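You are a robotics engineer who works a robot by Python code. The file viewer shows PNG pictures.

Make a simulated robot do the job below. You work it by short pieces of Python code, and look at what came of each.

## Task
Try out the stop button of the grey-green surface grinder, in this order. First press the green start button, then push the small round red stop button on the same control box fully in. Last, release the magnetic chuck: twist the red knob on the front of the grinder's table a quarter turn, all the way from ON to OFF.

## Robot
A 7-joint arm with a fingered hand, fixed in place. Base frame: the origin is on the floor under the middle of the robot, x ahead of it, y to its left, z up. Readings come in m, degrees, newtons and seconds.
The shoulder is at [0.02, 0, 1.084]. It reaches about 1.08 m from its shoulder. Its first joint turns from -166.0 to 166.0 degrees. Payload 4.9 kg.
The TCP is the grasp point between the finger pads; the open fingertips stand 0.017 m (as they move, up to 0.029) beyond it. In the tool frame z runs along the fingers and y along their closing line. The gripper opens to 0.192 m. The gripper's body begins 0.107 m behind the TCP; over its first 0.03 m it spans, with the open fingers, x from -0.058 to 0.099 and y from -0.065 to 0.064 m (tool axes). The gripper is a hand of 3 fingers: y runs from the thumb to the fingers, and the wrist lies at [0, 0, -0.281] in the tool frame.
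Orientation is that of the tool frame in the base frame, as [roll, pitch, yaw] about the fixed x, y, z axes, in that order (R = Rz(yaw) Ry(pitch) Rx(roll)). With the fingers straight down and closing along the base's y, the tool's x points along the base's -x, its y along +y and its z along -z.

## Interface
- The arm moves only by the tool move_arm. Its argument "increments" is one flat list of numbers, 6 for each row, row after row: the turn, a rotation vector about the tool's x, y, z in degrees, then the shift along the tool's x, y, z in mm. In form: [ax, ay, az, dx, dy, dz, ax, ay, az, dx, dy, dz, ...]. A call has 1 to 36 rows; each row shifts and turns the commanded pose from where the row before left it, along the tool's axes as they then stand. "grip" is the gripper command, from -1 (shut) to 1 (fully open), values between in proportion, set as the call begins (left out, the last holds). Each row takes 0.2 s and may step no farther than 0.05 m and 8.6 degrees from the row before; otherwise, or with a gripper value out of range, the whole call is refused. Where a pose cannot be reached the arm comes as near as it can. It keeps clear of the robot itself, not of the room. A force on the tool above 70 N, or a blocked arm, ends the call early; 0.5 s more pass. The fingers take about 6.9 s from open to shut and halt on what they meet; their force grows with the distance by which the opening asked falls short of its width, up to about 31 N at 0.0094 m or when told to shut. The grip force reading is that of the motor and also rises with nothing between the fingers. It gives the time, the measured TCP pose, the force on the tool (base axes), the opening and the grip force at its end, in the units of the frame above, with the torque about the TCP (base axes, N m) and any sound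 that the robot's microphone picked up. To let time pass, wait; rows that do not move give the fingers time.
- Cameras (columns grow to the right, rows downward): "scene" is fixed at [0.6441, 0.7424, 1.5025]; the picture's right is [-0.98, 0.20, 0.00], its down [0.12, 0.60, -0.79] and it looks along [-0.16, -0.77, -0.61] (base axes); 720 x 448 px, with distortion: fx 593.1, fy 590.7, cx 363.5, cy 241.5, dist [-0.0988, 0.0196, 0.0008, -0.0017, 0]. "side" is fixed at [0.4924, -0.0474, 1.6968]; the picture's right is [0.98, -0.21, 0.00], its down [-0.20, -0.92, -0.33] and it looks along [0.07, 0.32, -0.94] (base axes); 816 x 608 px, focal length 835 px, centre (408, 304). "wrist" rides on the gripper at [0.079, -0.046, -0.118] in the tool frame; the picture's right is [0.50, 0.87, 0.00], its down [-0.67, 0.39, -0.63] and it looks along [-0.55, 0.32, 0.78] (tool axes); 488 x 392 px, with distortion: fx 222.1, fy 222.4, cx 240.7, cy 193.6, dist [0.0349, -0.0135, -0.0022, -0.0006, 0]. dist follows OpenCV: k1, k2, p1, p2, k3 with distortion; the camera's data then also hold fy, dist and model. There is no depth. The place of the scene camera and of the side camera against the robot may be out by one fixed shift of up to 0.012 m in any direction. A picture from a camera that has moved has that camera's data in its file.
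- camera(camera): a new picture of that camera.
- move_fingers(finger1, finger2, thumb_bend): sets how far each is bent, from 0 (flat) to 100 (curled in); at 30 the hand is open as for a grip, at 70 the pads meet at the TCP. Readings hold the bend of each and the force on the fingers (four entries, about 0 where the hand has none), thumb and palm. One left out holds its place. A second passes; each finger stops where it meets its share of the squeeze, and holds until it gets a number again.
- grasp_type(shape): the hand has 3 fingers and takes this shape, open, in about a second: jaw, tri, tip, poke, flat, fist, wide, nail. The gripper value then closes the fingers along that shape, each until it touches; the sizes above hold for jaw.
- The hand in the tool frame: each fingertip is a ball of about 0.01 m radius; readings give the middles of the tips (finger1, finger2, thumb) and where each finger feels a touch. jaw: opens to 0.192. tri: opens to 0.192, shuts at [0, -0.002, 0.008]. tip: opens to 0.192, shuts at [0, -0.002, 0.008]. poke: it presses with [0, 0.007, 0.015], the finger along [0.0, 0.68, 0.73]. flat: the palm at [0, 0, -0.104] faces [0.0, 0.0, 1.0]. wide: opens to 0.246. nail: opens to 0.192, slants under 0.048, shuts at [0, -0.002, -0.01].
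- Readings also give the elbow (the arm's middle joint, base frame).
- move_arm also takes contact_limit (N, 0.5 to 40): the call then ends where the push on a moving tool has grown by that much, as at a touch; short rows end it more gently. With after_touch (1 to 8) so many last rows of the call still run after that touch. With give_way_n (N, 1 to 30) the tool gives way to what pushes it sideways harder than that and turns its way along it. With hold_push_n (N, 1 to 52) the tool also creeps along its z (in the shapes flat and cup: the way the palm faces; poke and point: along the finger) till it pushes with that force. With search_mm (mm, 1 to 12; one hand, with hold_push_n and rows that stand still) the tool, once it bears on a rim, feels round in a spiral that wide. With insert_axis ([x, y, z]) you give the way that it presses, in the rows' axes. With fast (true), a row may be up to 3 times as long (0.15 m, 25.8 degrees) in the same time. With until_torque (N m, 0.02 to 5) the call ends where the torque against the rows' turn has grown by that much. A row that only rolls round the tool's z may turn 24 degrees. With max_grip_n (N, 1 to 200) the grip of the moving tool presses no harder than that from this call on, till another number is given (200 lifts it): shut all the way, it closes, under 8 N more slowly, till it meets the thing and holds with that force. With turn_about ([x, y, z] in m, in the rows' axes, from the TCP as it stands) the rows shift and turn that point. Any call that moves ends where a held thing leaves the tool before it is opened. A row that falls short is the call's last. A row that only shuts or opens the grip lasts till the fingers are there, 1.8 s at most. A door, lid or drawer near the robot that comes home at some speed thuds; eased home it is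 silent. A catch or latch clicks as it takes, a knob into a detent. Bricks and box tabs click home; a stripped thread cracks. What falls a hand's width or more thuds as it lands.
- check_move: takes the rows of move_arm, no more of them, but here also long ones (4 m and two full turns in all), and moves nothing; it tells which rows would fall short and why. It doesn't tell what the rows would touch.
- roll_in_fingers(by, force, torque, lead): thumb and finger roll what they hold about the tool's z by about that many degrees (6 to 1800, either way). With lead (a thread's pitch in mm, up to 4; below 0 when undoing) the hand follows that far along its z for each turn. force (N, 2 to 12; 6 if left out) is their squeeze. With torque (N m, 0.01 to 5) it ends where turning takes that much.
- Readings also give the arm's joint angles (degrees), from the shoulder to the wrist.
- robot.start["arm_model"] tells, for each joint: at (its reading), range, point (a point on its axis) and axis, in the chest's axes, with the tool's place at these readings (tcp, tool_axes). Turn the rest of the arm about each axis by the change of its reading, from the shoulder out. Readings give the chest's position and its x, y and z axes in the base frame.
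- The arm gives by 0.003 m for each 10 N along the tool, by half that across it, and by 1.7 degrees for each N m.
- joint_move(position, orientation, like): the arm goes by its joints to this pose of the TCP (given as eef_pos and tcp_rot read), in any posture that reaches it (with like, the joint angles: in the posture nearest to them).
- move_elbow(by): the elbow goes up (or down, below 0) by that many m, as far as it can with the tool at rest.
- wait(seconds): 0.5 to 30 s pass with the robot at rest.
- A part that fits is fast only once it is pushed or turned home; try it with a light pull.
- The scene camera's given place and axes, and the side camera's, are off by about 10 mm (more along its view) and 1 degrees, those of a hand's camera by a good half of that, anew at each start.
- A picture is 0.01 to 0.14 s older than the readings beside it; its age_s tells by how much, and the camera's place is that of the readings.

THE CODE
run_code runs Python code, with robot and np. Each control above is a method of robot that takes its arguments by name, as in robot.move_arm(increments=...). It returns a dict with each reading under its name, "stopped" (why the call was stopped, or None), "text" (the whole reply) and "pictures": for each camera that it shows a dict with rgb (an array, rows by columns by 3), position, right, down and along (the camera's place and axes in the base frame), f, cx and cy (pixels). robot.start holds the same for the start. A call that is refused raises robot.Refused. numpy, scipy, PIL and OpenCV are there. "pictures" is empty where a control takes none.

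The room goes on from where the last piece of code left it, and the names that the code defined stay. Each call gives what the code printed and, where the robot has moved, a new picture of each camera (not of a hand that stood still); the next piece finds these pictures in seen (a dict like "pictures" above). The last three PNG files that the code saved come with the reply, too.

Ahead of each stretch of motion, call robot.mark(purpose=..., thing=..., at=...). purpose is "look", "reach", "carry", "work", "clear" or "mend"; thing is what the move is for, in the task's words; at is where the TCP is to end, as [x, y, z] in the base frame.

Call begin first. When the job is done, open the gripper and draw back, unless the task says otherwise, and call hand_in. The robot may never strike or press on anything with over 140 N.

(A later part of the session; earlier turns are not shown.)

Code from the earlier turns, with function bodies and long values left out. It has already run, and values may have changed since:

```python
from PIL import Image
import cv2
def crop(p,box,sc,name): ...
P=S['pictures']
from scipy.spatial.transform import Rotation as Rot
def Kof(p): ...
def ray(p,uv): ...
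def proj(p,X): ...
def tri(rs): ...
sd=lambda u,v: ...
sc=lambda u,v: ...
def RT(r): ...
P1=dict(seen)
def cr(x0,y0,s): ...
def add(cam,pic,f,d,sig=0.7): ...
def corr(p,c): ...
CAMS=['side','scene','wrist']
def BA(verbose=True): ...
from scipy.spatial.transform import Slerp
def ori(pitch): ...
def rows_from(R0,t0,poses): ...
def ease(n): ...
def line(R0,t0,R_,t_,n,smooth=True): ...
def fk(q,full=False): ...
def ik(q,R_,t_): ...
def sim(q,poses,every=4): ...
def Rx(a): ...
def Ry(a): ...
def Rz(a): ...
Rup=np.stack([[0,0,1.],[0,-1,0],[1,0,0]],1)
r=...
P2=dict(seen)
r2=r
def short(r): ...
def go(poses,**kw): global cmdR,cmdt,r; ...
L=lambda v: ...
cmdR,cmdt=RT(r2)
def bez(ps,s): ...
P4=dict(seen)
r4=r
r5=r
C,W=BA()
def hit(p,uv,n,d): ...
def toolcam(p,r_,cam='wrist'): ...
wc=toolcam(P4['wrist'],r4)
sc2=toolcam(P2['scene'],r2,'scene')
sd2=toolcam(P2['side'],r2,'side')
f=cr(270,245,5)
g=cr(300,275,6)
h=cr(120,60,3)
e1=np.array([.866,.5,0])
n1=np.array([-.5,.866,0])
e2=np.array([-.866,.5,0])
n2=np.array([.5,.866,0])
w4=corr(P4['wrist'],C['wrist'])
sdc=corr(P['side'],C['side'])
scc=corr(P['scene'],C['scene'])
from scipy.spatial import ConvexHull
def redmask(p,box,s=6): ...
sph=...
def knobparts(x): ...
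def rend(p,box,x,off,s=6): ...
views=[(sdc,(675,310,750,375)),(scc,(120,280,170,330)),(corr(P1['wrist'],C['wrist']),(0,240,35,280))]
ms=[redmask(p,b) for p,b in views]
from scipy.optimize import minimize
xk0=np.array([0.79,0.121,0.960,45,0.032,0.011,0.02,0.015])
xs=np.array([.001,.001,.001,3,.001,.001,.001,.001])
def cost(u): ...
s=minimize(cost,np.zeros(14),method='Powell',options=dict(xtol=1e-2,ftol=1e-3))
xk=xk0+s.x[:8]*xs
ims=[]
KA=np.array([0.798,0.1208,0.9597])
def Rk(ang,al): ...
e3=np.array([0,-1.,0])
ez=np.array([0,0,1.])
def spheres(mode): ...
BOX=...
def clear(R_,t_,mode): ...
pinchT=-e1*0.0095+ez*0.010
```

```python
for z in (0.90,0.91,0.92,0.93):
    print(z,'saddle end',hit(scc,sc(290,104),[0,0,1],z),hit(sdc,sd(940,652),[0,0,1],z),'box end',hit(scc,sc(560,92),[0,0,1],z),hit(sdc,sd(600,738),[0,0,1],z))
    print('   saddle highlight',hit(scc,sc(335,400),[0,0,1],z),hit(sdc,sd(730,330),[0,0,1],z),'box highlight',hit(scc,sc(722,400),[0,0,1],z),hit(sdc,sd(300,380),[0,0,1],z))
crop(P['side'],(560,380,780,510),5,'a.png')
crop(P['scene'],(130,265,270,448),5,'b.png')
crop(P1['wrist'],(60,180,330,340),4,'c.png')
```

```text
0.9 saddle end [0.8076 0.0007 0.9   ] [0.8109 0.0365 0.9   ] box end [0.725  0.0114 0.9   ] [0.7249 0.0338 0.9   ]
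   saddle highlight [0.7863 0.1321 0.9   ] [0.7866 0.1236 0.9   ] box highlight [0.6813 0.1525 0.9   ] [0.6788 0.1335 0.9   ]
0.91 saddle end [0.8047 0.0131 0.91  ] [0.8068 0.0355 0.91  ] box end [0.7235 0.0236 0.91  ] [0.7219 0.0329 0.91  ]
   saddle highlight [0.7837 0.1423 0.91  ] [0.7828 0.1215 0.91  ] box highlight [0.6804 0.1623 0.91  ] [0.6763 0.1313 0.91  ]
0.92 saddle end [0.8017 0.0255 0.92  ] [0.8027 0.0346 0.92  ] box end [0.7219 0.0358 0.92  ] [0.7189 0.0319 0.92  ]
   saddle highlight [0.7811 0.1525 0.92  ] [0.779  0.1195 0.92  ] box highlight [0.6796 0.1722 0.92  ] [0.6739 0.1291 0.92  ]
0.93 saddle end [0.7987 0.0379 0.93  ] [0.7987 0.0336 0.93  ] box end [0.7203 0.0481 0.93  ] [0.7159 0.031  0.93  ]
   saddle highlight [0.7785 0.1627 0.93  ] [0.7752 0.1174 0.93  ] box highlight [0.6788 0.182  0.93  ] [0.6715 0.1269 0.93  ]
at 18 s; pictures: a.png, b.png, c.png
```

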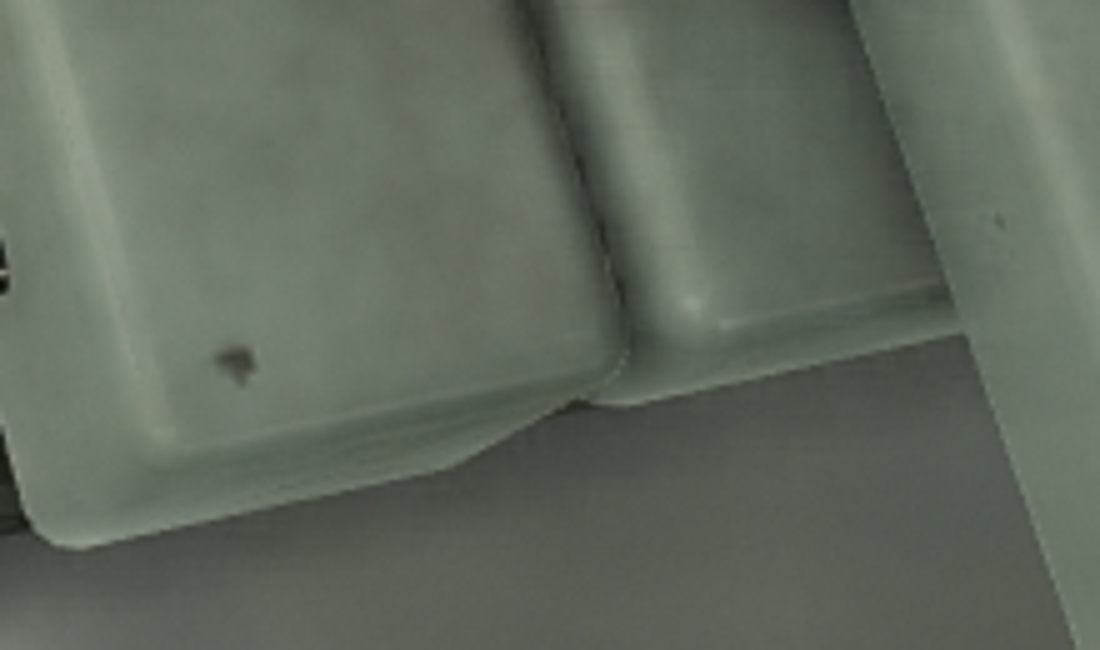

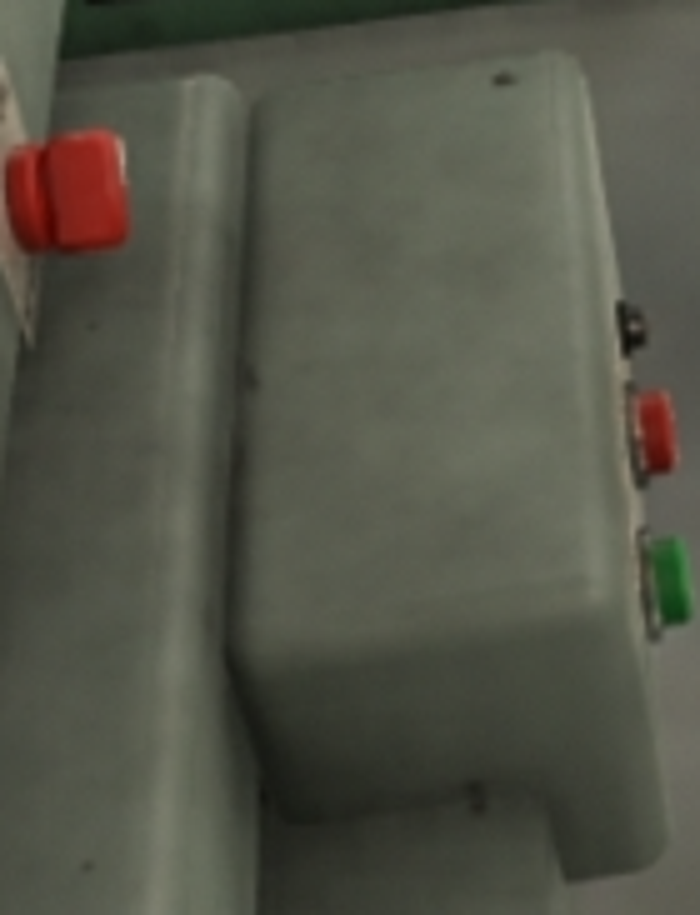

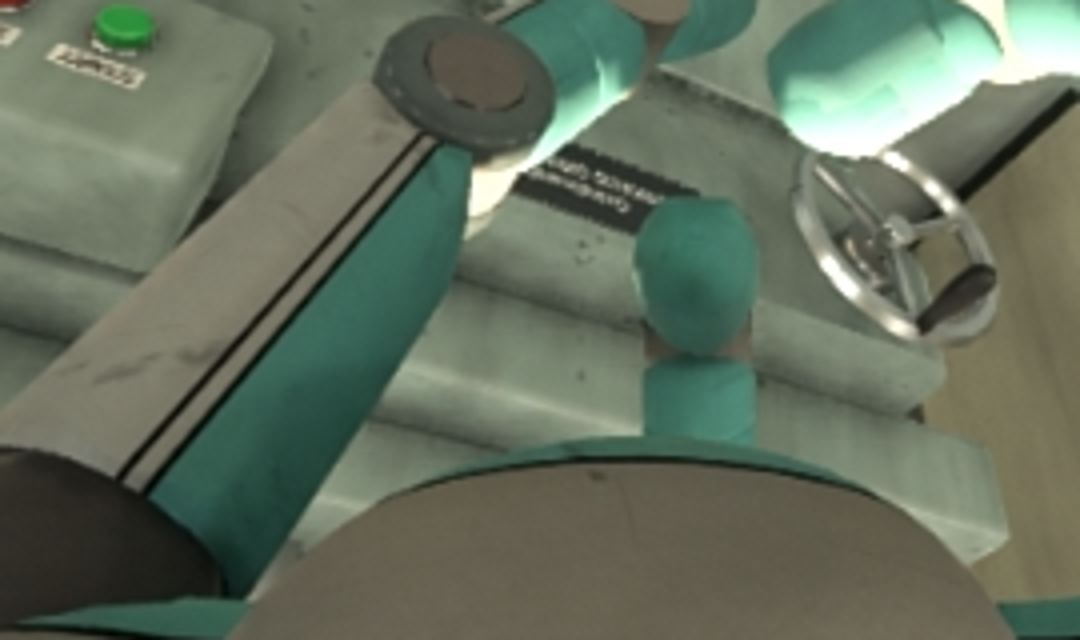

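```python
BOX[1]=([.772,.03,.8],[1.0,.8,.930])
def spheres(mode):
    S_=[]
    fold=[(.046,-.116,.019),(.066,-.087,.013),(.086,-.058,.0145),(.07,-.044,.013),(.054,-.031,.0125),(.029,-.039,.0114)]
    poke=[(.046,-.116,.019),(.042,-.08,.013),(.038,-.047,.0145),(.018,-.0106,.0125),(0,.008,.0114)]
    op=[(.046,-.116,.019),(.046,-.08,.013),(.045,-.047,.0145),(.035,-.01,.0125),(.025,.011,.0114)]
    cl=[(.046,-.116,.019),(.045,-.08,.013),(.043,-.047,.0145),(.030,-.01,.0125),(.018,.010,.0114)]
    for e,ch in zip((e1,e2,e3),{'poke':(fold,fold,poke),'open':(fold,op,op),'shut':(fold,cl,cl)}[mode]):
        S_+=[list(e*a+ez*b)+[c] for a,b,c in ch]
        S_.append(list(-e*.046+ez*-.125)+[.019])
    S_.append([.088,-.051,-.13,.025])
    return np.array(S_)
al=35
def kpose(a,up=0.003):
    R_=Rk(a,al); return R_,KA+Rx(a)@np.array([0,0,up])-R_@pinchT
Ron,tg=kpose(45); tpre=tg+np.array([-0.045,-0.012,0.036])
Rs,ts=cmdR,cmdt
sl=Slerp([0,1],Rot.from_matrix([Rs,Ron]))
cp=[ts,ts+[-0.07,0,0.0],np.array([0.59,0.11,1.03]),tpre]
path=[(sl(np.clip((s-0.03)/0.97,0,1)).as_matrix(),bez(cp,s)) for s in ease(21)]
print(np.min([clear(R_,t_,'poke') for R_,t_ in path[3:]],axis=0),tpre)
rw=np.array(rows_from(cmdR,cmdt,path)).reshape(-1,6); print(np.linalg.norm(rw[:,:3],axis=1).max(),np.linalg.norm(rw[:,3:],axis=1).max())
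q=sim(r5['joint angles'],path)
q=sim(q,line(Ron,tpre,Ron,tg,4))
turn=[kpose(a) for a in np.arange(45,-56,-10)]
q=sim(q,turn,1)
print(clear(Ron,tg,'open'),[clear(R_,t_,'shut') for R_,t_ in turn])
print(robot.check_move(increments=rows_from(cmdR,cmdt,path+turn))['text'])
```

```text
[0.018 0.062 0.05  0.013] [0.7503 0.0971 1.0074]
7.47136942416579 20.295714888084415
3 [-28.  17.  23. 116.  36. -43.  -8.] 0.0
7 [-25.   6.  23. 122.  28. -34.  18.] 0.0
11 [-18.  -4.  23. 124.   2. -23.  65.] 0.0
15 [ -8.   3.  20. 119. -31. -27. 116.] 0.0
19 [ -4.  13.  18. 111. -41. -32. 137.] 0.0
20 [ -4.  13.  17. 111. -41. -32. 137.] 0.0
3 [ -5.  22.  18. 101. -39. -32. 136.] 0.0
0 [ -5.  22.  18. 101. -39. -32. 136.] 0.0
1 [ -8.  21.  18. 100. -32. -23. 124.] 0.0
2 [-12.  19.  19.  97. -18. -14. 104.] 0.0
3 [-12.  35. -12. 102.  51.  -2.  28.] 0.0002
4 [ -7.  35. -12. 100. 119.  -4. -51.] 0.0
5 [-12.  36. -12.  98. 108. -13. -45.] 0.0
6 [-16.  37. -12.  96. 103. -22. -47.] 0.0
7 [-19.  40. -12.  94.  99. -30. -50.] 0.0
8 [-22.  42. -11.  92.  95. -38. -53.] 0.0
9 [-24.  45. -11.  89.  92. -45. -57.] 0.0
10 [-26.  48. -11.  87.  88. -52. -61.] 0.0
[0.013, 0.001, 0.01, 0.106] [[0.016, 0.006, 0.008, 0.108], [0.022, 0.01, 0.008, 0.114], [0.027, 0.015, 0.008, 0.119], [0.031, 0.018, 0.008, 0.125], [0.036, 0.02, 0.008, 0.126], [0.036, 0.02, 0.008, 0.124], [0.031, 0.018, 0.008, 0.118], [0.027, 0.015, 0.008, 0.112], [0.022, 0.01, 0.008, 0.105], [0.016, 0.006, 0.008, 0.094], [0.009, 0.002, 0.005, 0.081]]
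every row is in reach
fingertips at the last pose, as now bent (base frame): [[0.78, 0.172, 0.998], [0.755, 0.129, 0.998], [0.802, 0.131, 0.969]]
at 18 s; pictures: scene, wrist, side
```

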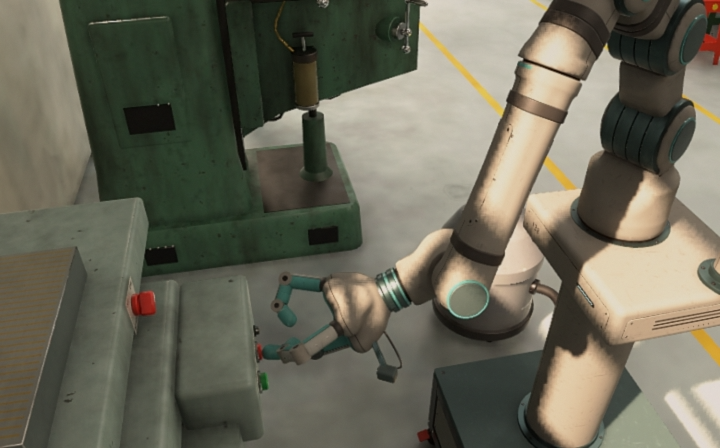

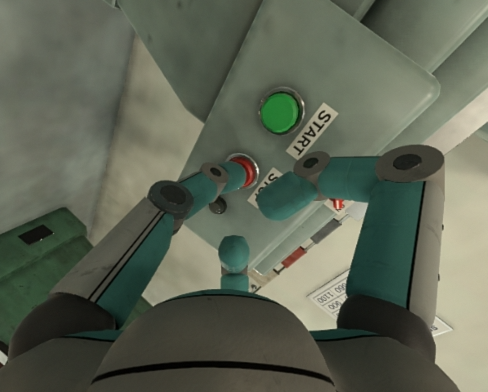

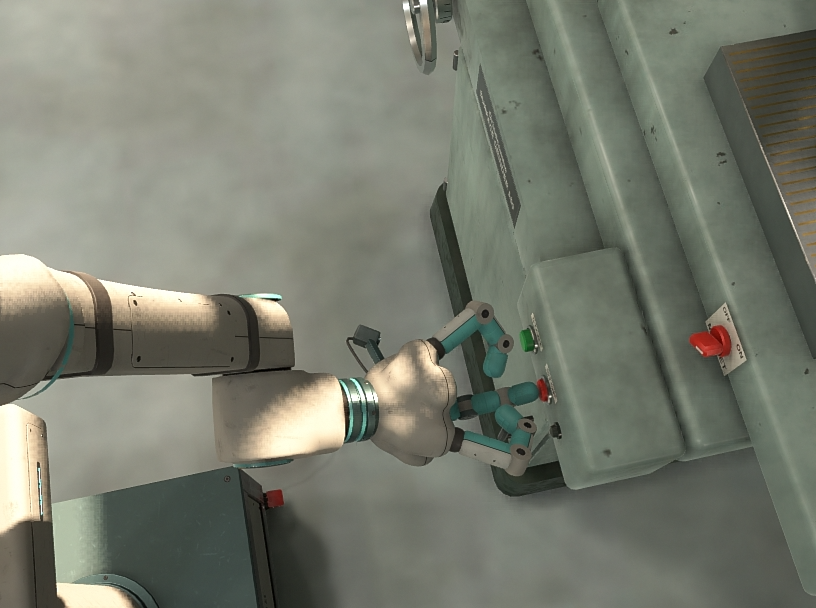

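```python
def alf(a): return min(21+14*(a/45)**2,35+0.3*(abs(a)-45)) if abs(a)>45 else 21+14*(a/45)**2
def kpose(a,up=0.004):
    R_=Rk(a,alf(a)); return R_,KA+Rx(a)@np.array([0,0,up])-R_@pinchT
Ron,tg=kpose(45)
q=sim(r5['joint angles'],path+line(Ron,tpre,Ron,tg,4),100)
turn=[kpose(a) for a in np.arange(45,-56,-5)]
q=sim(q,turn,2)
print(clear(Ron,tg,'open'),[clear(R_,t_,'shut')[:3] for R_,t_ in turn[::2]])
```

```text
24 [ -5.  22.  18. 101. -39. -32. 136.] 0.0
1 [ -8.  21.  19. 101. -27. -29. 123.] 0.0
3 [-13.  19.  20.  98.  -4. -25.  96.] 0.0
5 [-16.  20.  19.  96.  16. -24.  69.] 0.0
7 [-18.  22.  17.  96.  31. -25.  48.] 0.0
9 [-19.  24.  14.  95.  42. -27.  28.] 0.0
11 [-20.  27.  10.  94.  53. -28.   9.] 0.0
13 [-21.  30.   6.  93.  65. -30. -11.] 0.0
15 [-22.  33.   3.  91.  77. -34. -31.] 0.0
17 [-23.  37.   1.  87.  88. -40. -49.] 0.0
19 [-25.  42.  -1.  82.  93. -49. -62.] 0.0
20 [-26.  44.  -1.  79.  93. -53. -66.] 0.0
[0.014, 0.002, 0.01, 0.107] [[0.017, 0.007, 0.008], [0.021, 0.01, 0.008], [0.024, 0.013, 0.008], [0.028, 0.017, 0.008], [0.032, 0.021, 0.008], [0.032, 0.021, 0.008], [0.028, 0.017, 0.008], [0.024, 0.013, 0.008], [0.021, 0.01, 0.008], [0.017, 0.007, 0.008], [0.011, 0.003, 0.002]]
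at 18 s; pictures: none, as the robot has not moved
```

```python
robot.mark(purpose="reach",thing="red knob of the magnetic chuck",at=L(tpre))
short(go(path))
if not r['stopped']:
    r=robot.move_fingers(finger2=63,thumb_bend=62); short(r)
```

```text
time: 22.2
eef_pos: [0.7513, 0.0974, 1.0106]
tcp_rot: [-141.7, -59.1, -16.6]
wrist_force: [0.1, -0.6, -0.2]
wrist_torque: [-0.02, -0.03, -0.04]
grip_width: 0.0
grasp_force: 0.1
shape: poke
bend: [76.0, 76.0, 90.0]
finger forces: [0.1, 0.1, 0.0, 0.0, 0.0, 0.0]
fingertips: [[0.0253, 0.0144, -0.0391], [-0.0246, 0.0145, -0.0389], [0.0002, -0.0001, 0.008]]
joint angles: [-4.0, 12.8, 17.7, 110.3, -40.7, -32.1, 137.1]
elbow: [0.1848, 0.0081, 1.3954]
joints allow a turn about the tool's z of: [30.0, -340.0]
chest position: [0.0003, -0.0002, 1.0842]
chest axes: [[1.0, 0.0, -0.0001], [0.0, 1.0, 0.0], [0.0001, 0.0, 1.0]]
tips base [[0.7357 0.065  1.0435]
 [0.7113 0.0723 1.0006]
 [0.7579 0.1007 1.0076]]

time: 23.5
eef_pos: [0.7509, 0.0975, 1.0106]
tcp_rot: [-141.8, -59.2, -16.5]
wrist_force: [-0.8, -0.4, -0.5]
mean force: [-0.07, 0.0, 0.02]
wrist_torque: [0.01, -0.04, -0.01]
grip_width: 0.063
grasp_force: 0.0
shape: fingers
bend: [76.0, 83.0, 34.0]
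finger forces: [0.1, 0.1, 0.0, 0.0, 0.1, 0.1]
fingertips: [[0.0253, 0.0144, -0.0391], [-0.0033, 0.0018, -0.0307], [0.0002, -0.0375, 0.0126]]
joint angles: [-4.0, 12.7, 17.7, 110.3, -40.5, -32.1, 136.9]
elbow: [0.1858, 0.0111, 1.394]
chest position: [0.0003, -0.0002, 1.0842]
chest axes: [[1.0, 0.0, -0.0001], [0.0, 1.0, 0.0], [0.0001, 0.0, 1.0]]
tips base [[0.7353 0.0651 1.0435]
 [0.7245 0.084  1.0195]
 [0.7506 0.1364 1.0176]]
at 23 s; pictures: scene, wrist, side
```

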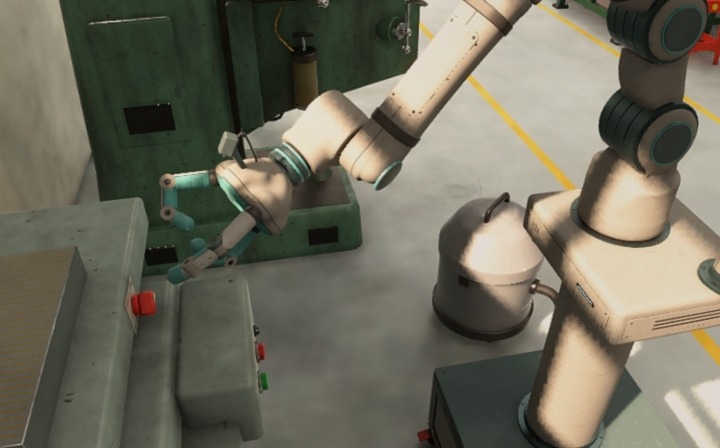

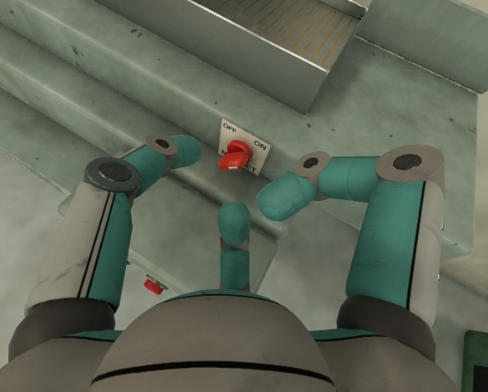

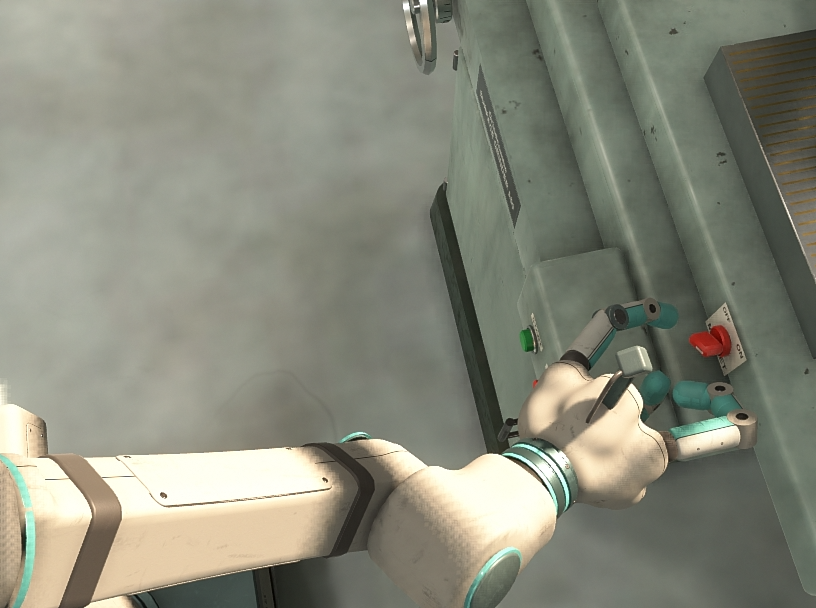

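```python
P6=dict(seen); r6=r
rr=robot.camera(camera='wrist'); print(rr['text'])
crop(rr['pictures']['wrist'],(130,100,340,270),5,'a.png')
print(proj(corr(P6['wrist'],C['wrist']),np.array([W[k] for k in('TL','TR','BL','BR','mark')])))
```

```text
taken
[[218.483  115.5497]
 [268.5102 143.3178]
 [216.0087 151.3357]
 [256.0869 174.2515]
 [230.3123 165.2642]]
at 23 s; pictures: a.png
```

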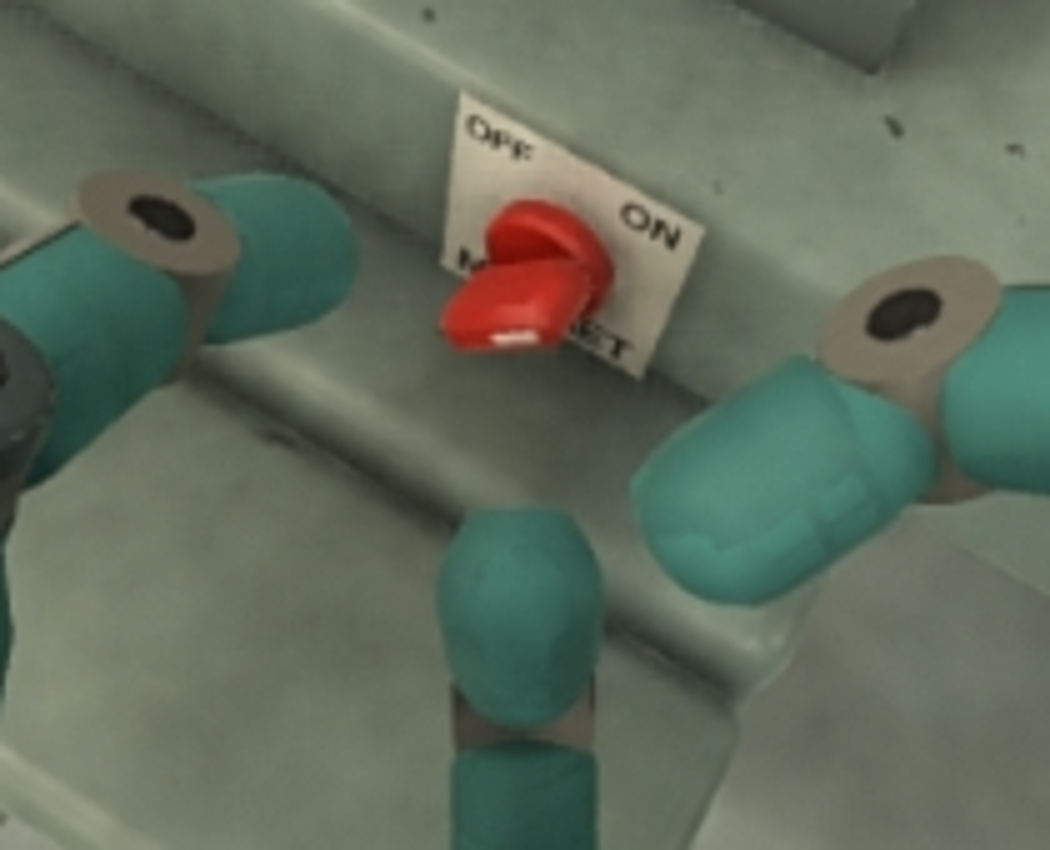

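```python
r=robot.wait(seconds=0.5); short(r)
```

```text
time: 24.0
eef_pos: [0.7509, 0.0975, 1.0106]
tcp_rot: [-141.8, -59.2, -16.5]
wrist_force: [0.2, 0.3, 0.4]
mean force: [-0.36, 0.06, 0.17]
wrist_torque: [0.02, -0.02, -0.04]
grip_width: 0.0554
grasp_force: 0.1
shape: fingers
bend: [76.0, 80.0, 36.0]
finger forces: [0.0, 0.0, 0.0, 0.0, 0.0, 0.0]
fingertips: [[0.0253, 0.0144, -0.0391], [-0.0049, 0.0035, -0.0229], [0.0009, -0.0314, 0.0093]]
joint angles: [-4.0, 12.7, 17.7, 110.3, -40.5, -32.1, 136.9]
elbow: [0.1858, 0.0111, 1.394]
chest position: [0.0003, -0.0002, 1.0842]
chest axes: [[1.0, 0.0, -0.0001], [0.0, 1.0, 0.0], [0.0001, 0.0, 1.0]]
tips base [[0.7353 0.0651 1.0435]
 [0.7307 0.0859 1.0145]
 [0.75   0.1295 1.0176]]
at 24 s; pictures: scene, wrist, side
```

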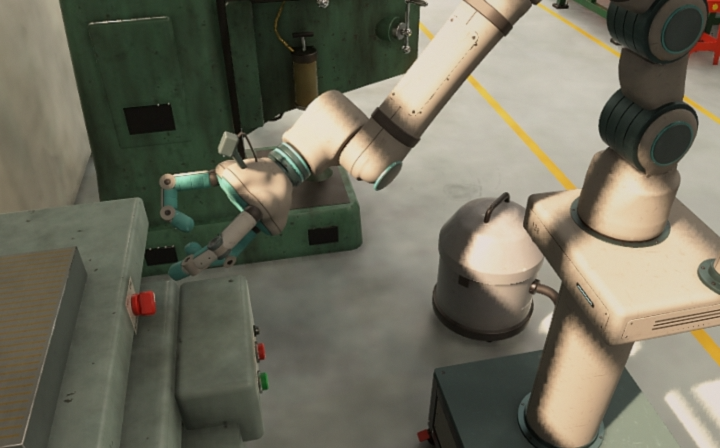

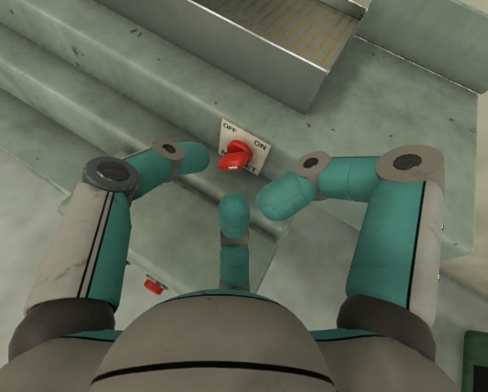

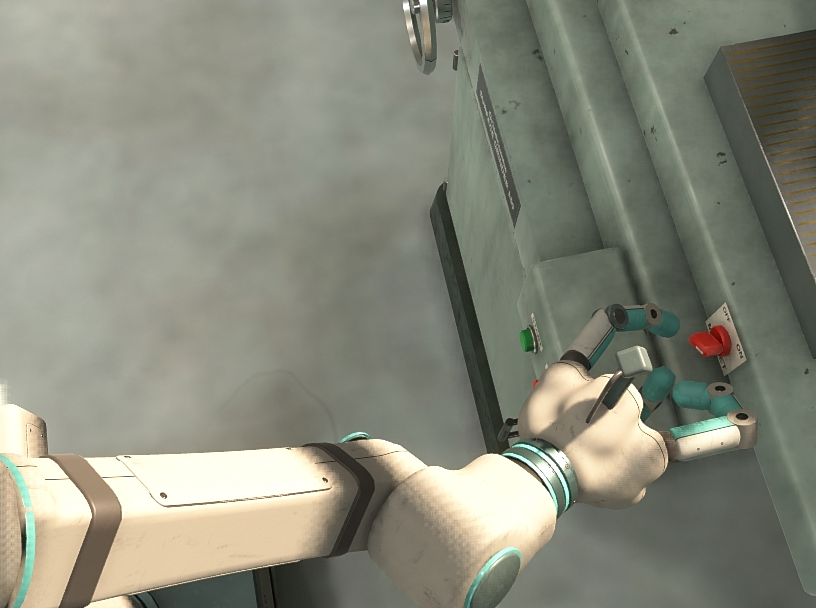

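```python
last=None
for i in range(5):
    r=robot.wait(seconds=0.8); ft=np.array(r['fingertips']); print(r['time'],r['bend'],r['fingertips'],r['finger forces'])
    if last is not None and np.abs(ft-last).max()<0.0015: break
    if abs(r['bend'][1]-63)<1.5 and abs(r['bend'][2]-62)<1.5: break
    last=ft
```

```text
24.8 [76.0, 73.0, 63.0] [[0.0253, 0.0144, -0.0391], [-0.0113, 0.0064, -0.0066], [0.0001, -0.0226, 0.0009]] [0.0, 0.0, 0.0, 0.0, 0.1, 0.0]
25.6 [76.0, 64.0, 63.0] [[0.0253, 0.0144, -0.0391], [-0.0221, 0.0131, 0.0072], [0.0004, -0.0191, -0.001]] [0.0, 0.0, 0.1, 0.0, 0.0, 0.0]
at 26 s; pictures: scene, wrist, side
```

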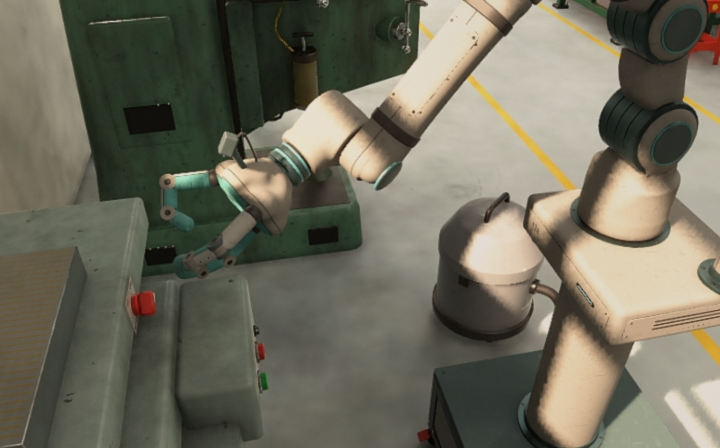

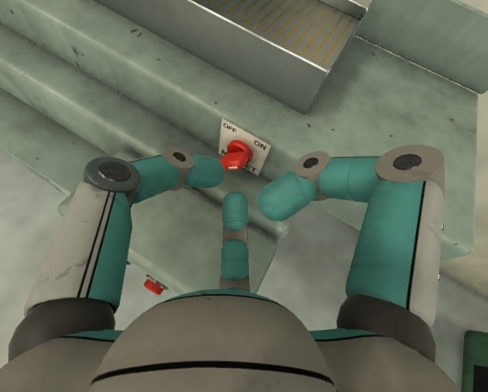

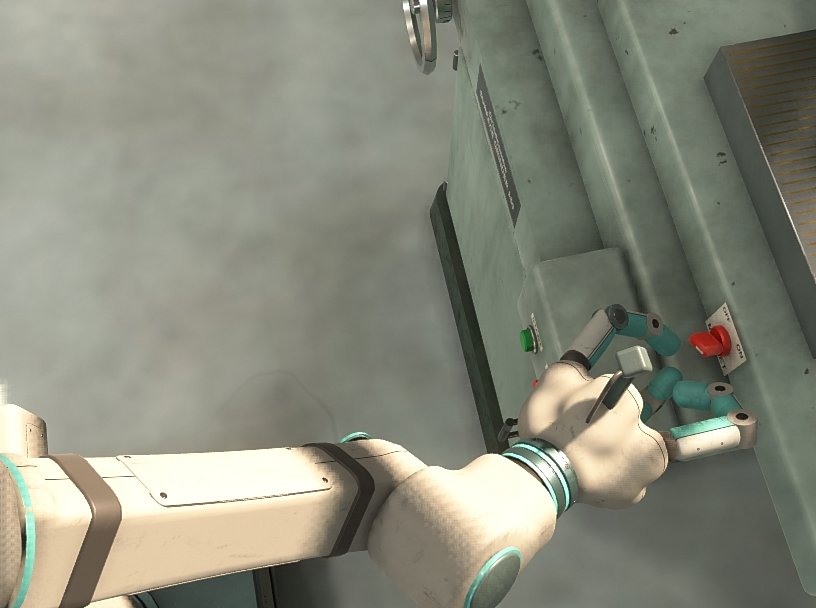

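```python
r=robot.wait(seconds=1.0); short(r)
r7=r; P7={k:robot.camera(camera=k)['pictures'][k] for k in CAMS}
add('wrist',rr['pictures']['wrist'],cr(130,100,5),[('TL',(461,91)),('TR',(705,229)),('BL',(442,265)),('BR',(640,379)),('mark',(515,338))],0.4)
C,W=BA()
crop(P7['wrist'],(60,100,340,310),4,'a.png')
crop(P7['side'],(540,280,770,460),5,'b.png')
crop(P7['scene'],(110,160,310,340),5,'c.png')
```

```text
time: 26.6
eef_pos: [0.7509, 0.0975, 1.0106]
tcp_rot: [-141.7, -59.2, -16.5]
wrist_force: [0.6, 0.4, -0.4]
mean force: [-0.36, -0.18, -0.4]
wrist_torque: [-0.01, 0.03, 0.02]
grip_width: 0.0414
grasp_force: 0.1
shape: fingers
bend: [76.0, 63.0, 63.0]
finger forces: [0.0, 0.1, 0.0, 0.1, 0.0, 0.1]
fingertips: [[0.0253, 0.0144, -0.0391], [-0.0221, 0.0131, 0.0072], [0.0004, -0.0191, -0.001]]
joint angles: [-4.0, 12.7, 17.7, 110.3, -40.5, -32.1, 136.9]
elbow: [0.1858, 0.0111, 1.394]
chest position: [0.0003, -0.0002, 1.0842]
chest axes: [[1.0, 0.0, -0.0001], [0.0, 1.0, 0.0], [0.0001, 0.0, 1.0]]
tips base [[0.7353 0.0651 1.0435]
 [0.7497 0.0918 0.9846]
 [0.7448 0.1143 1.0174]]

cost 27.48280466413469 {'side': array([-0.0094, -0.0019, -0.0022,  0.0068, -0.0013, -0.0019]), 'scene': array([ 0.0102,  0.0029,  0.0141,  0.0124, -0.0007, -0.0003]), 'wrist': array([ 0.0059,  0.0051, -0.0123,  0.0047, -0.0002,  0.002 ])}
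BL [0.8191 0.1479 0.9304] [0.001  0.0008 0.001 ]
BR [0.8186 0.0924 0.9312] [0.0012 0.0007 0.0012]
TL [0.8197 0.1483 0.9851] [0.001  0.0009 0.001 ]
TR [0.8195 0.0924 0.9852] [0.0011 0.0008 0.0009]
green [0.6575 0.1881 0.8499] [0.0008 0.0005 0.0008]
mark [0.7902 0.1147 0.964 ] [0.001  0.0007 0.0009]
red [0.6577 0.1325 0.8499] [0.0008 0.0006 0.0012]
spot [0.6928 0.0481 0.919 ] [0.001  0.0007 0.0015]
scene TR [-0.5748  1.8478]
wrist green [-1.051  -1.8425]
wrist TR [-1.5183 -1.4866]
wrist TR [0.5877 3.1029]
at 27 s; pictures: scene, wrist, side, a.png, b.png, c.png
```

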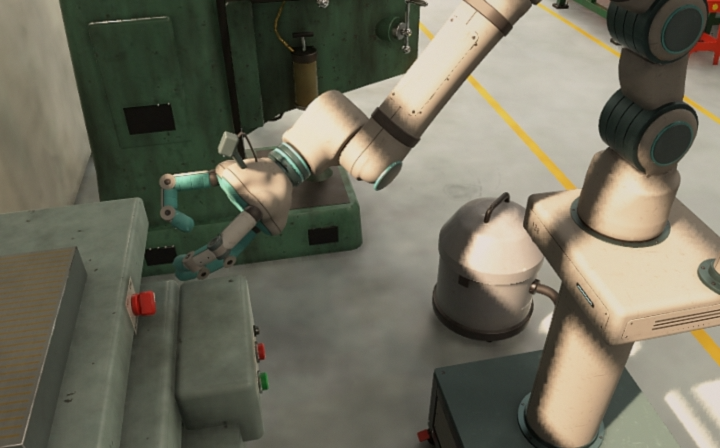

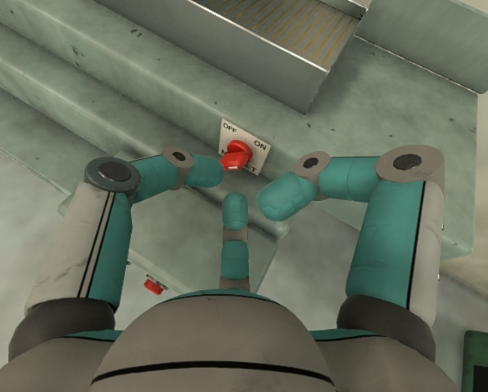

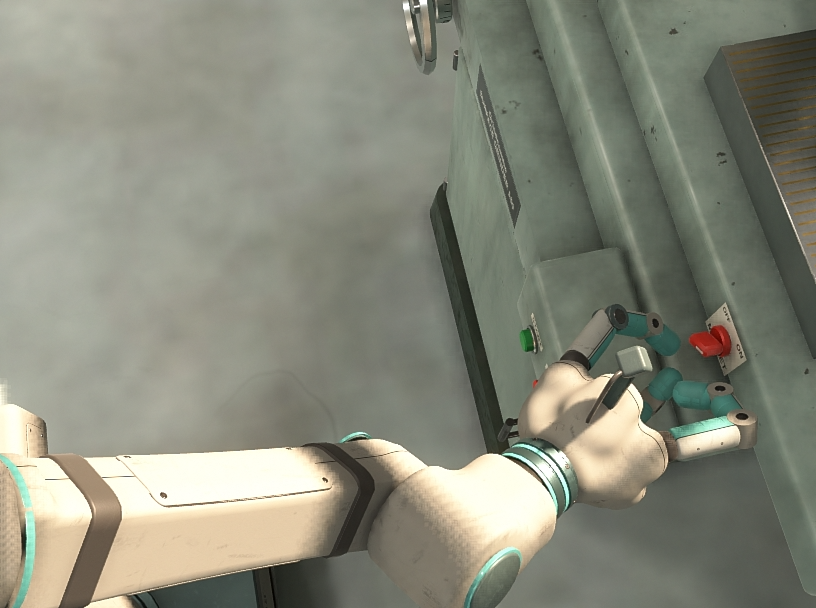

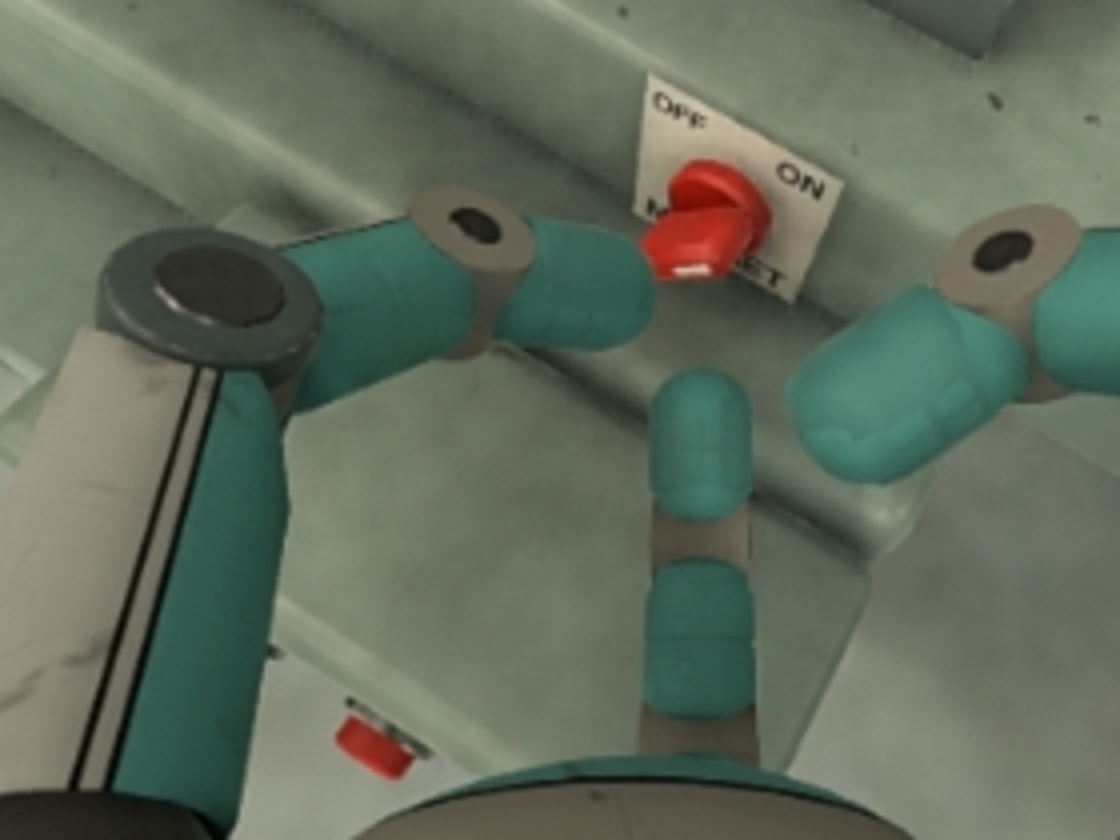

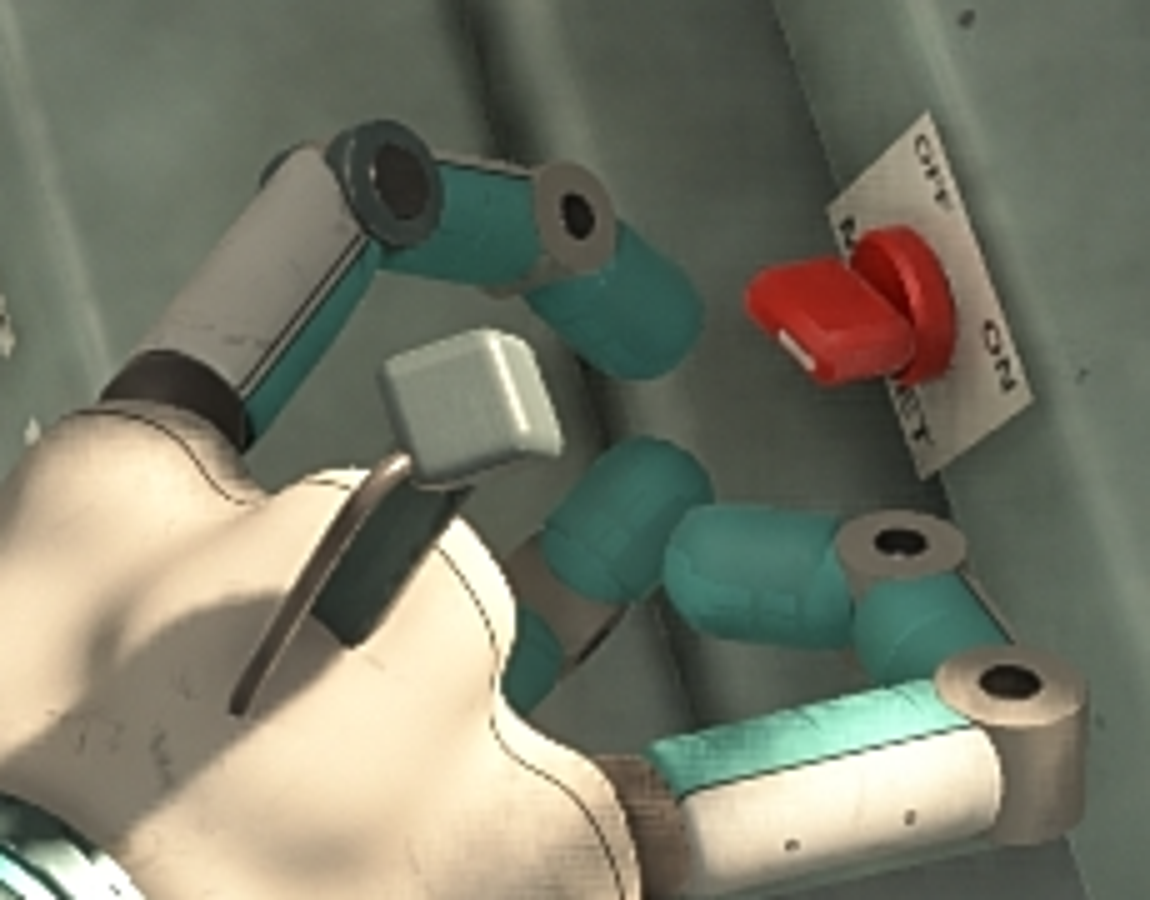

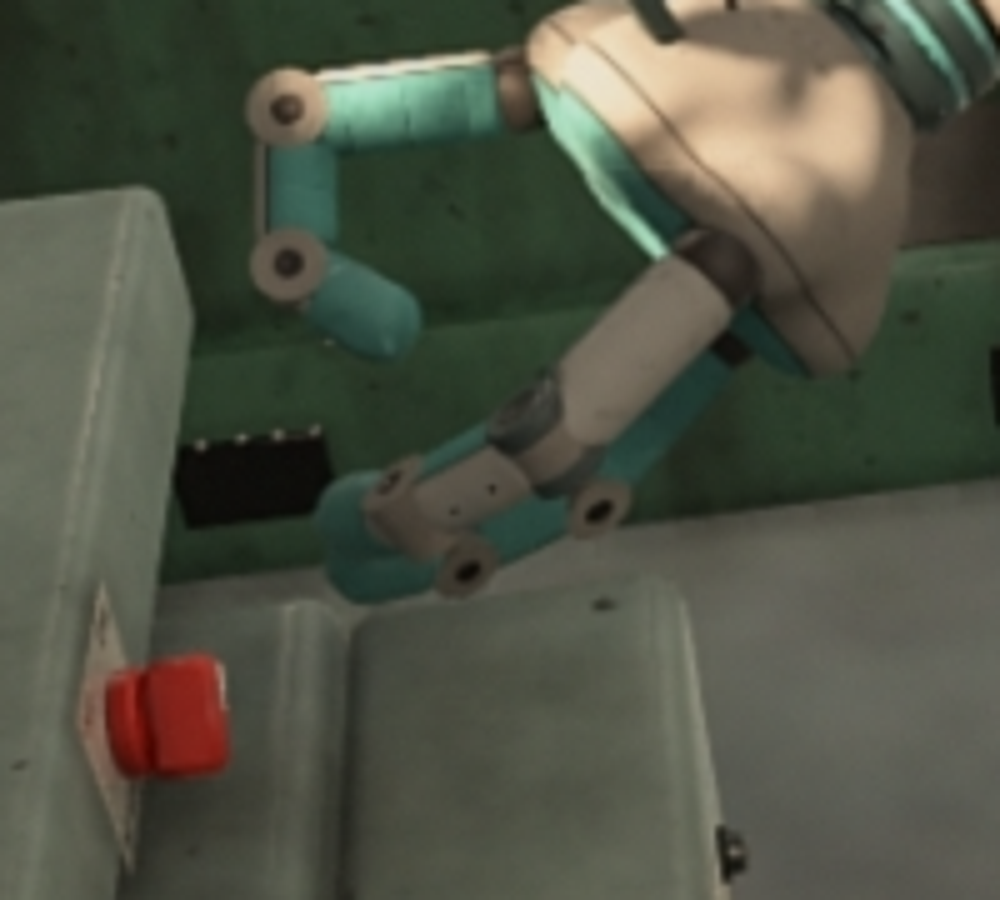

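```python
wc=toolcam(P7['wrist'],r7); sc7=toolcam(P7['scene'],r7,'scene'); sd7=toolcam(P7['side'],r7,'side')
fa=cr(60,100,4); fb=cr(540,280,5); fc=cr(110,160,5)
m5=lambda uv:np.array(uv)-.5
print('th mid',tri([ray(wc,m5(fa(218,285))),ray(sd7,m5(fb(402,180))),ray(sc7,m5(fc(517,410)))]))
print('th dist',tri([ray(wc,m5(fa(475,225))),ray(sd7,m5(fb(577,216))),ray(sc7,m5(fc(390,482)))]))
print('th tip',tri([ray(wc,m5(fa(596,290))),ray(sd7,m5(fb(645,322))),ray(sc7,m5(fc(358,515)))]))
print('f2 tip',tri([ray(wc,m5(fa(701,415))),ray(sd7,m5(fb(655,492))),ray(sc7,m5(fc(368,563)))]))
print('f1 dist',tri([ray(wc,m5(fa(1002,252))),ray(sd7,m5(fb(901,541))),ray(sc7,m5(fc(289,263)))]))
for uv in [(599,508),(466,570)]:
    for sgn in (-1,):
        X=hit(sc7,fc(*uv),n2,sgn*0.010); print('f2',X@e2,X[2])
```

```text
th mid (array([ 0.0079, -0.0634, -0.0465]), [0.0009, 0.001, 0.0004])
th dist (array([ 0.007 , -0.0412, -0.0119]), [0.0007, 0.0008, 0.0005])
th tip (array([-0.0022, -0.0178,  0.0005]), [0.0007, 0.0004, 0.0003])
f2 tip (array([-0.0257,  0.0152,  0.009 ]), [0.0005, 0.0006, 0.0002])
f1 dist (array([ 0.0492,  0.02  , -0.0292]), [0.0009, 0.0006, 0.0008])
f2 0.06509692166676845 -0.04723831262274259
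f2 0.04716302418890276 -0.008947654488146616
at 27 s; pictures: none, as the robot has not moved
```

```python
sdc=corr(P['side'],C['side']); scc=corr(P['scene'],C['scene'])
KC=np.mean([W[k] for k in('TL','TR','BL','BR')],0); print(KC)
for z in (0.92,0.93): print(z,hit(scc,sc(290,104),[0,0,1],z),hit(sdc,sd(940,652),[0,0,1],z))
w7=corr(P7['wrist'],C['wrist'])
print('table foot',[hit(w7,fa(*uv),[1,0,0],KC[0]) for uv in [(400,80),(560,172),(860,345)]])
print('chip',tri([ray(sdc,sd(618,195)),ray(scc,sc(401,403)),ray(corr(rr['pictures']['wrist'],C['wrist']),m5(cr(130,100,5)(277,436)))]))
print('table top spot',tri([ray(sdc,(806.5,370.5)),ray(w7,m5(fa(995,101)))]))
def rbox(p,a,b,rad):
    a=np.array(a)+rad;b=np.array(b)-rad; return np.linalg.norm(p-np.clip(p,a,b),axis=1)-rad
ENV=[([.669,.02,.78],[.77,.255,.919],.008),([.769,.03,.8],[1.0,.8,.929],.012),([.819,-.12,.9],[1.1,.9,1.0],.008)]
def finger(e,mid,dist,tip,rm=.0105):
    n=np.cross(ez,e); Pn=lambda c:e*c[0]+ez*c[1]; out=[]
    for a,b,rad in [((.046,-.116),mid,.0115),(mid,dist,.0105),(dist,tip,.0108)]:
        out+=[list(Pn(a)+(Pn(b)-Pn(a))*s)+[rad] for s in np.linspace(0,1,6)]
    for c,rad in[(mid,rm),(dist,.0095)]:
        out+=[list(Pn(c)+n*sg*.0095+rad*(e*np.cos(t)+ez*np.sin(t)))+[0] for sg in(-1,1) for t in np.arange(12)*np.pi/6]
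    out+=[list(Pn((.046,-.12)))+[.019],list(Pn((-.046,-.125)))+[.019]]
    return out
jawf=lambda r_:((r_+.037,-.047),(r_+.018,-.010),(r_,.008))
FOLD=((.086,-.058),(.054,-.031),(.029,-.039)); CURL=((.055,-.047),(.02,-.028),(.004,-.045))
def hand(f1,r2,r3): return [np.array(x) for x in (finger(e1,*f1),finger(e2,*jawf(r2)),finger(e3,*jawf(r3),rm=.012))]
def clr(H,R_,t_): return [round(min(float((rbox(h[:,:3]@R_.T+t_,*b)-h[:,3]).min()) for b in ENV)*1000,1) for h in H]
KA=np.array([0.798,KC[1],KC[2]])
rp=0.018; pinchT=-e1*rp/2+ez*0.008
def kp(a,al,up,beta=0):
    R_=Rx(a)@Rz(beta)@Ry(al)@Rup@Rz(-30); return R_,KA+Rx(a)@np.array([0,0,up])-R_@pinchT
for nm,f1 in(('fold',FOLD),('curl',CURL)):
  for al in(35,40,45,50,55):
    for up in (.006,):
        print(nm,al,up,'ON open',clr(hand(f1,.0257,.028),*kp(45,al,up)),'ON',clr(hand(f1,rp,rp),*kp(45,al,up)),'OFF',clr(hand(f1,rp,rp),*kp(-45,al,up)),'-52',clr(hand(f1,rp,rp),*kp(-52,al,up)))
```

```text
[0.8192 0.1202 0.958 ]
0.92 [0.8016 0.0263 0.92  ] [0.8022 0.0334 0.92  ]
0.93 [0.7987 0.0387 0.93  ] [0.7981 0.0324 0.93  ]
table foot [array([0.8192, 0.2334, 0.9286]), array([0.8192, 0.1743, 0.9291]), array([0.8192, 0.0695, 0.9292])]
chip (array([0.7638, 0.1566, 0.9182]), [0.0003, 0.0005, 0.0007])
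table top spot (array([0.8677, 0.0717, 0.9859]), [0.0, 0.0])
fold 35 0.006 ON open [12.8, -3.8, 13.1] ON [12.8, 2.6, 10.2] OFF [12.8, 10.2, 2.6] -52 [9.0, 10.2, -0.7]
fold 40 0.006 ON open [7.7, -2.5, 13.4] ON [7.7, 3.8, 10.2] OFF [7.7, 10.2, 3.8] -52 [3.0, 10.2, 0.3]
fold 45 0.006 ON open [3.1, -1.2, 13.7] ON [3.1, 5.0, 10.2] OFF [3.1, 10.2, 5.0] -52 [-2.2, 10.2, 1.3]
fold 50 0.006 ON open [-0.2, 0.0, 14.0] ON [-0.2, 6.1, 10.2] OFF [-0.2, 10.2, 6.1] -52 [-7.0, 10.2, 2.3]
fold 55 0.006 ON open [-3.0, 1.2, 14.3] ON [-3.0, 7.2, 10.2] OFF [-3.0, 10.2, 7.2] -52 [-8.0, 10.2, 3.2]
curl 35 0.006 ON open [23.1, -3.8, 13.1] ON [23.1, 2.6, 10.2] OFF [23.1, 10.2, 2.6] -52 [22.0, 10.2, -0.7]
curl 40 0.006 ON open [18.7, -2.5, 13.4] ON [18.7, 3.8, 10.2] OFF [18.7, 10.2, 3.8] -52 [15.6, 10.2, 0.3]
curl 45 0.006 ON open [13.9, -1.2, 13.7] ON [13.9, 5.0, 10.2] OFF [13.9, 10.2, 5.0] -52 [9.6, 10.2, 1.3]
curl 50 0.006 ON open [9.1, 0.0, 14.0] ON [9.1, 6.1, 10.2] OFF [9.1, 10.2, 6.1] -52 [4.1, 10.2, 2.3]
curl 55 0.006 ON open [4.3, 1.2, 14.3] ON [4.3, 7.2, 10.2] OFF [4.3, 10.2, 7.2] -52 [-0.5, 10.2, 3.2]
at 27 s; pictures: none, as the robot has not moved
```

```python
UP=0.007; AL=42
Ron,tg=kp(45,AL,UP)
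near=tg+np.array([-0.017,-0.004,0.008])
print(sim(r7['joint angles'],line(cmdR,cmdt,Ron,tg,6),100))
robot.mark(purpose="reach",thing="red knob of the magnetic chuck",at=L(tg))
r=robot.move_fingers(finger2=64,thumb_bend=62); print(r['bend'],r['fingertips'])
short(go(line(cmdR,cmdt,Ron,near,7)))
P8={k:robot.camera(camera=k)['pictures'][k] for k in CAMS}; r8=r
crop(P8['wrist'],(140,100,340,270),5,'a.png')
crop(P8['side'],(620,280,780,420),6,'b.png')
crop(P8['scene'],(110,240,250,350),7,'c.png')
```

```text
5 [ -1.  25.  14. 101. -60. -32. 153.] 0.0
[ -0.8265  25.1448  14.0105 100.7495 -59.8102 -32.342  152.5605]
[76.0, 64.0, 63.0] [[0.0253, 0.0144, -0.0391], [-0.0212, 0.0117, 0.0068], [0.0004, -0.0191, -0.001]]
time: 29.2
eef_pos: [0.7816, 0.1046, 0.9811]
tcp_rot: [-143.4, -54.1, -10.0]
wrist_force: [-0.1, 0.0, -0.1]
wrist_torque: [-0.02, 0.01, 0.04]
grip_width: 0.0414
grasp_force: 0.0
shape: fingers
bend: [76.0, 64.0, 63.0]
finger forces: [0.0, 0.0, 0.0, 0.0, 0.0, 0.0]
fingertips: [[0.0253, 0.0144, -0.0391], [-0.0212, 0.0117, 0.0068], [0.0004, -0.0191, -0.001]]
joint angles: [-0.6, 21.9, 14.4, 103.9, -59.4, -32.7, 152.0]
elbow: [0.2286, 0.0016, 1.373]
joints allow a turn about the tool's z of: [20.0, -360.0]
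chest position: [0.0003, -0.0002, 1.0842]
chest axes: [[1.0, 0.0, -0.0001], [0.0, 1.0, 0.0], [0.0001, 0.0, 1.0]]
tips base [[0.772  0.0709 1.015 ]
 [0.7784 0.0998 0.9566]
 [0.7747 0.1208 0.9886]]
at 29 s; pictures: scene, wrist, side, a.png, b.png, c.png
```

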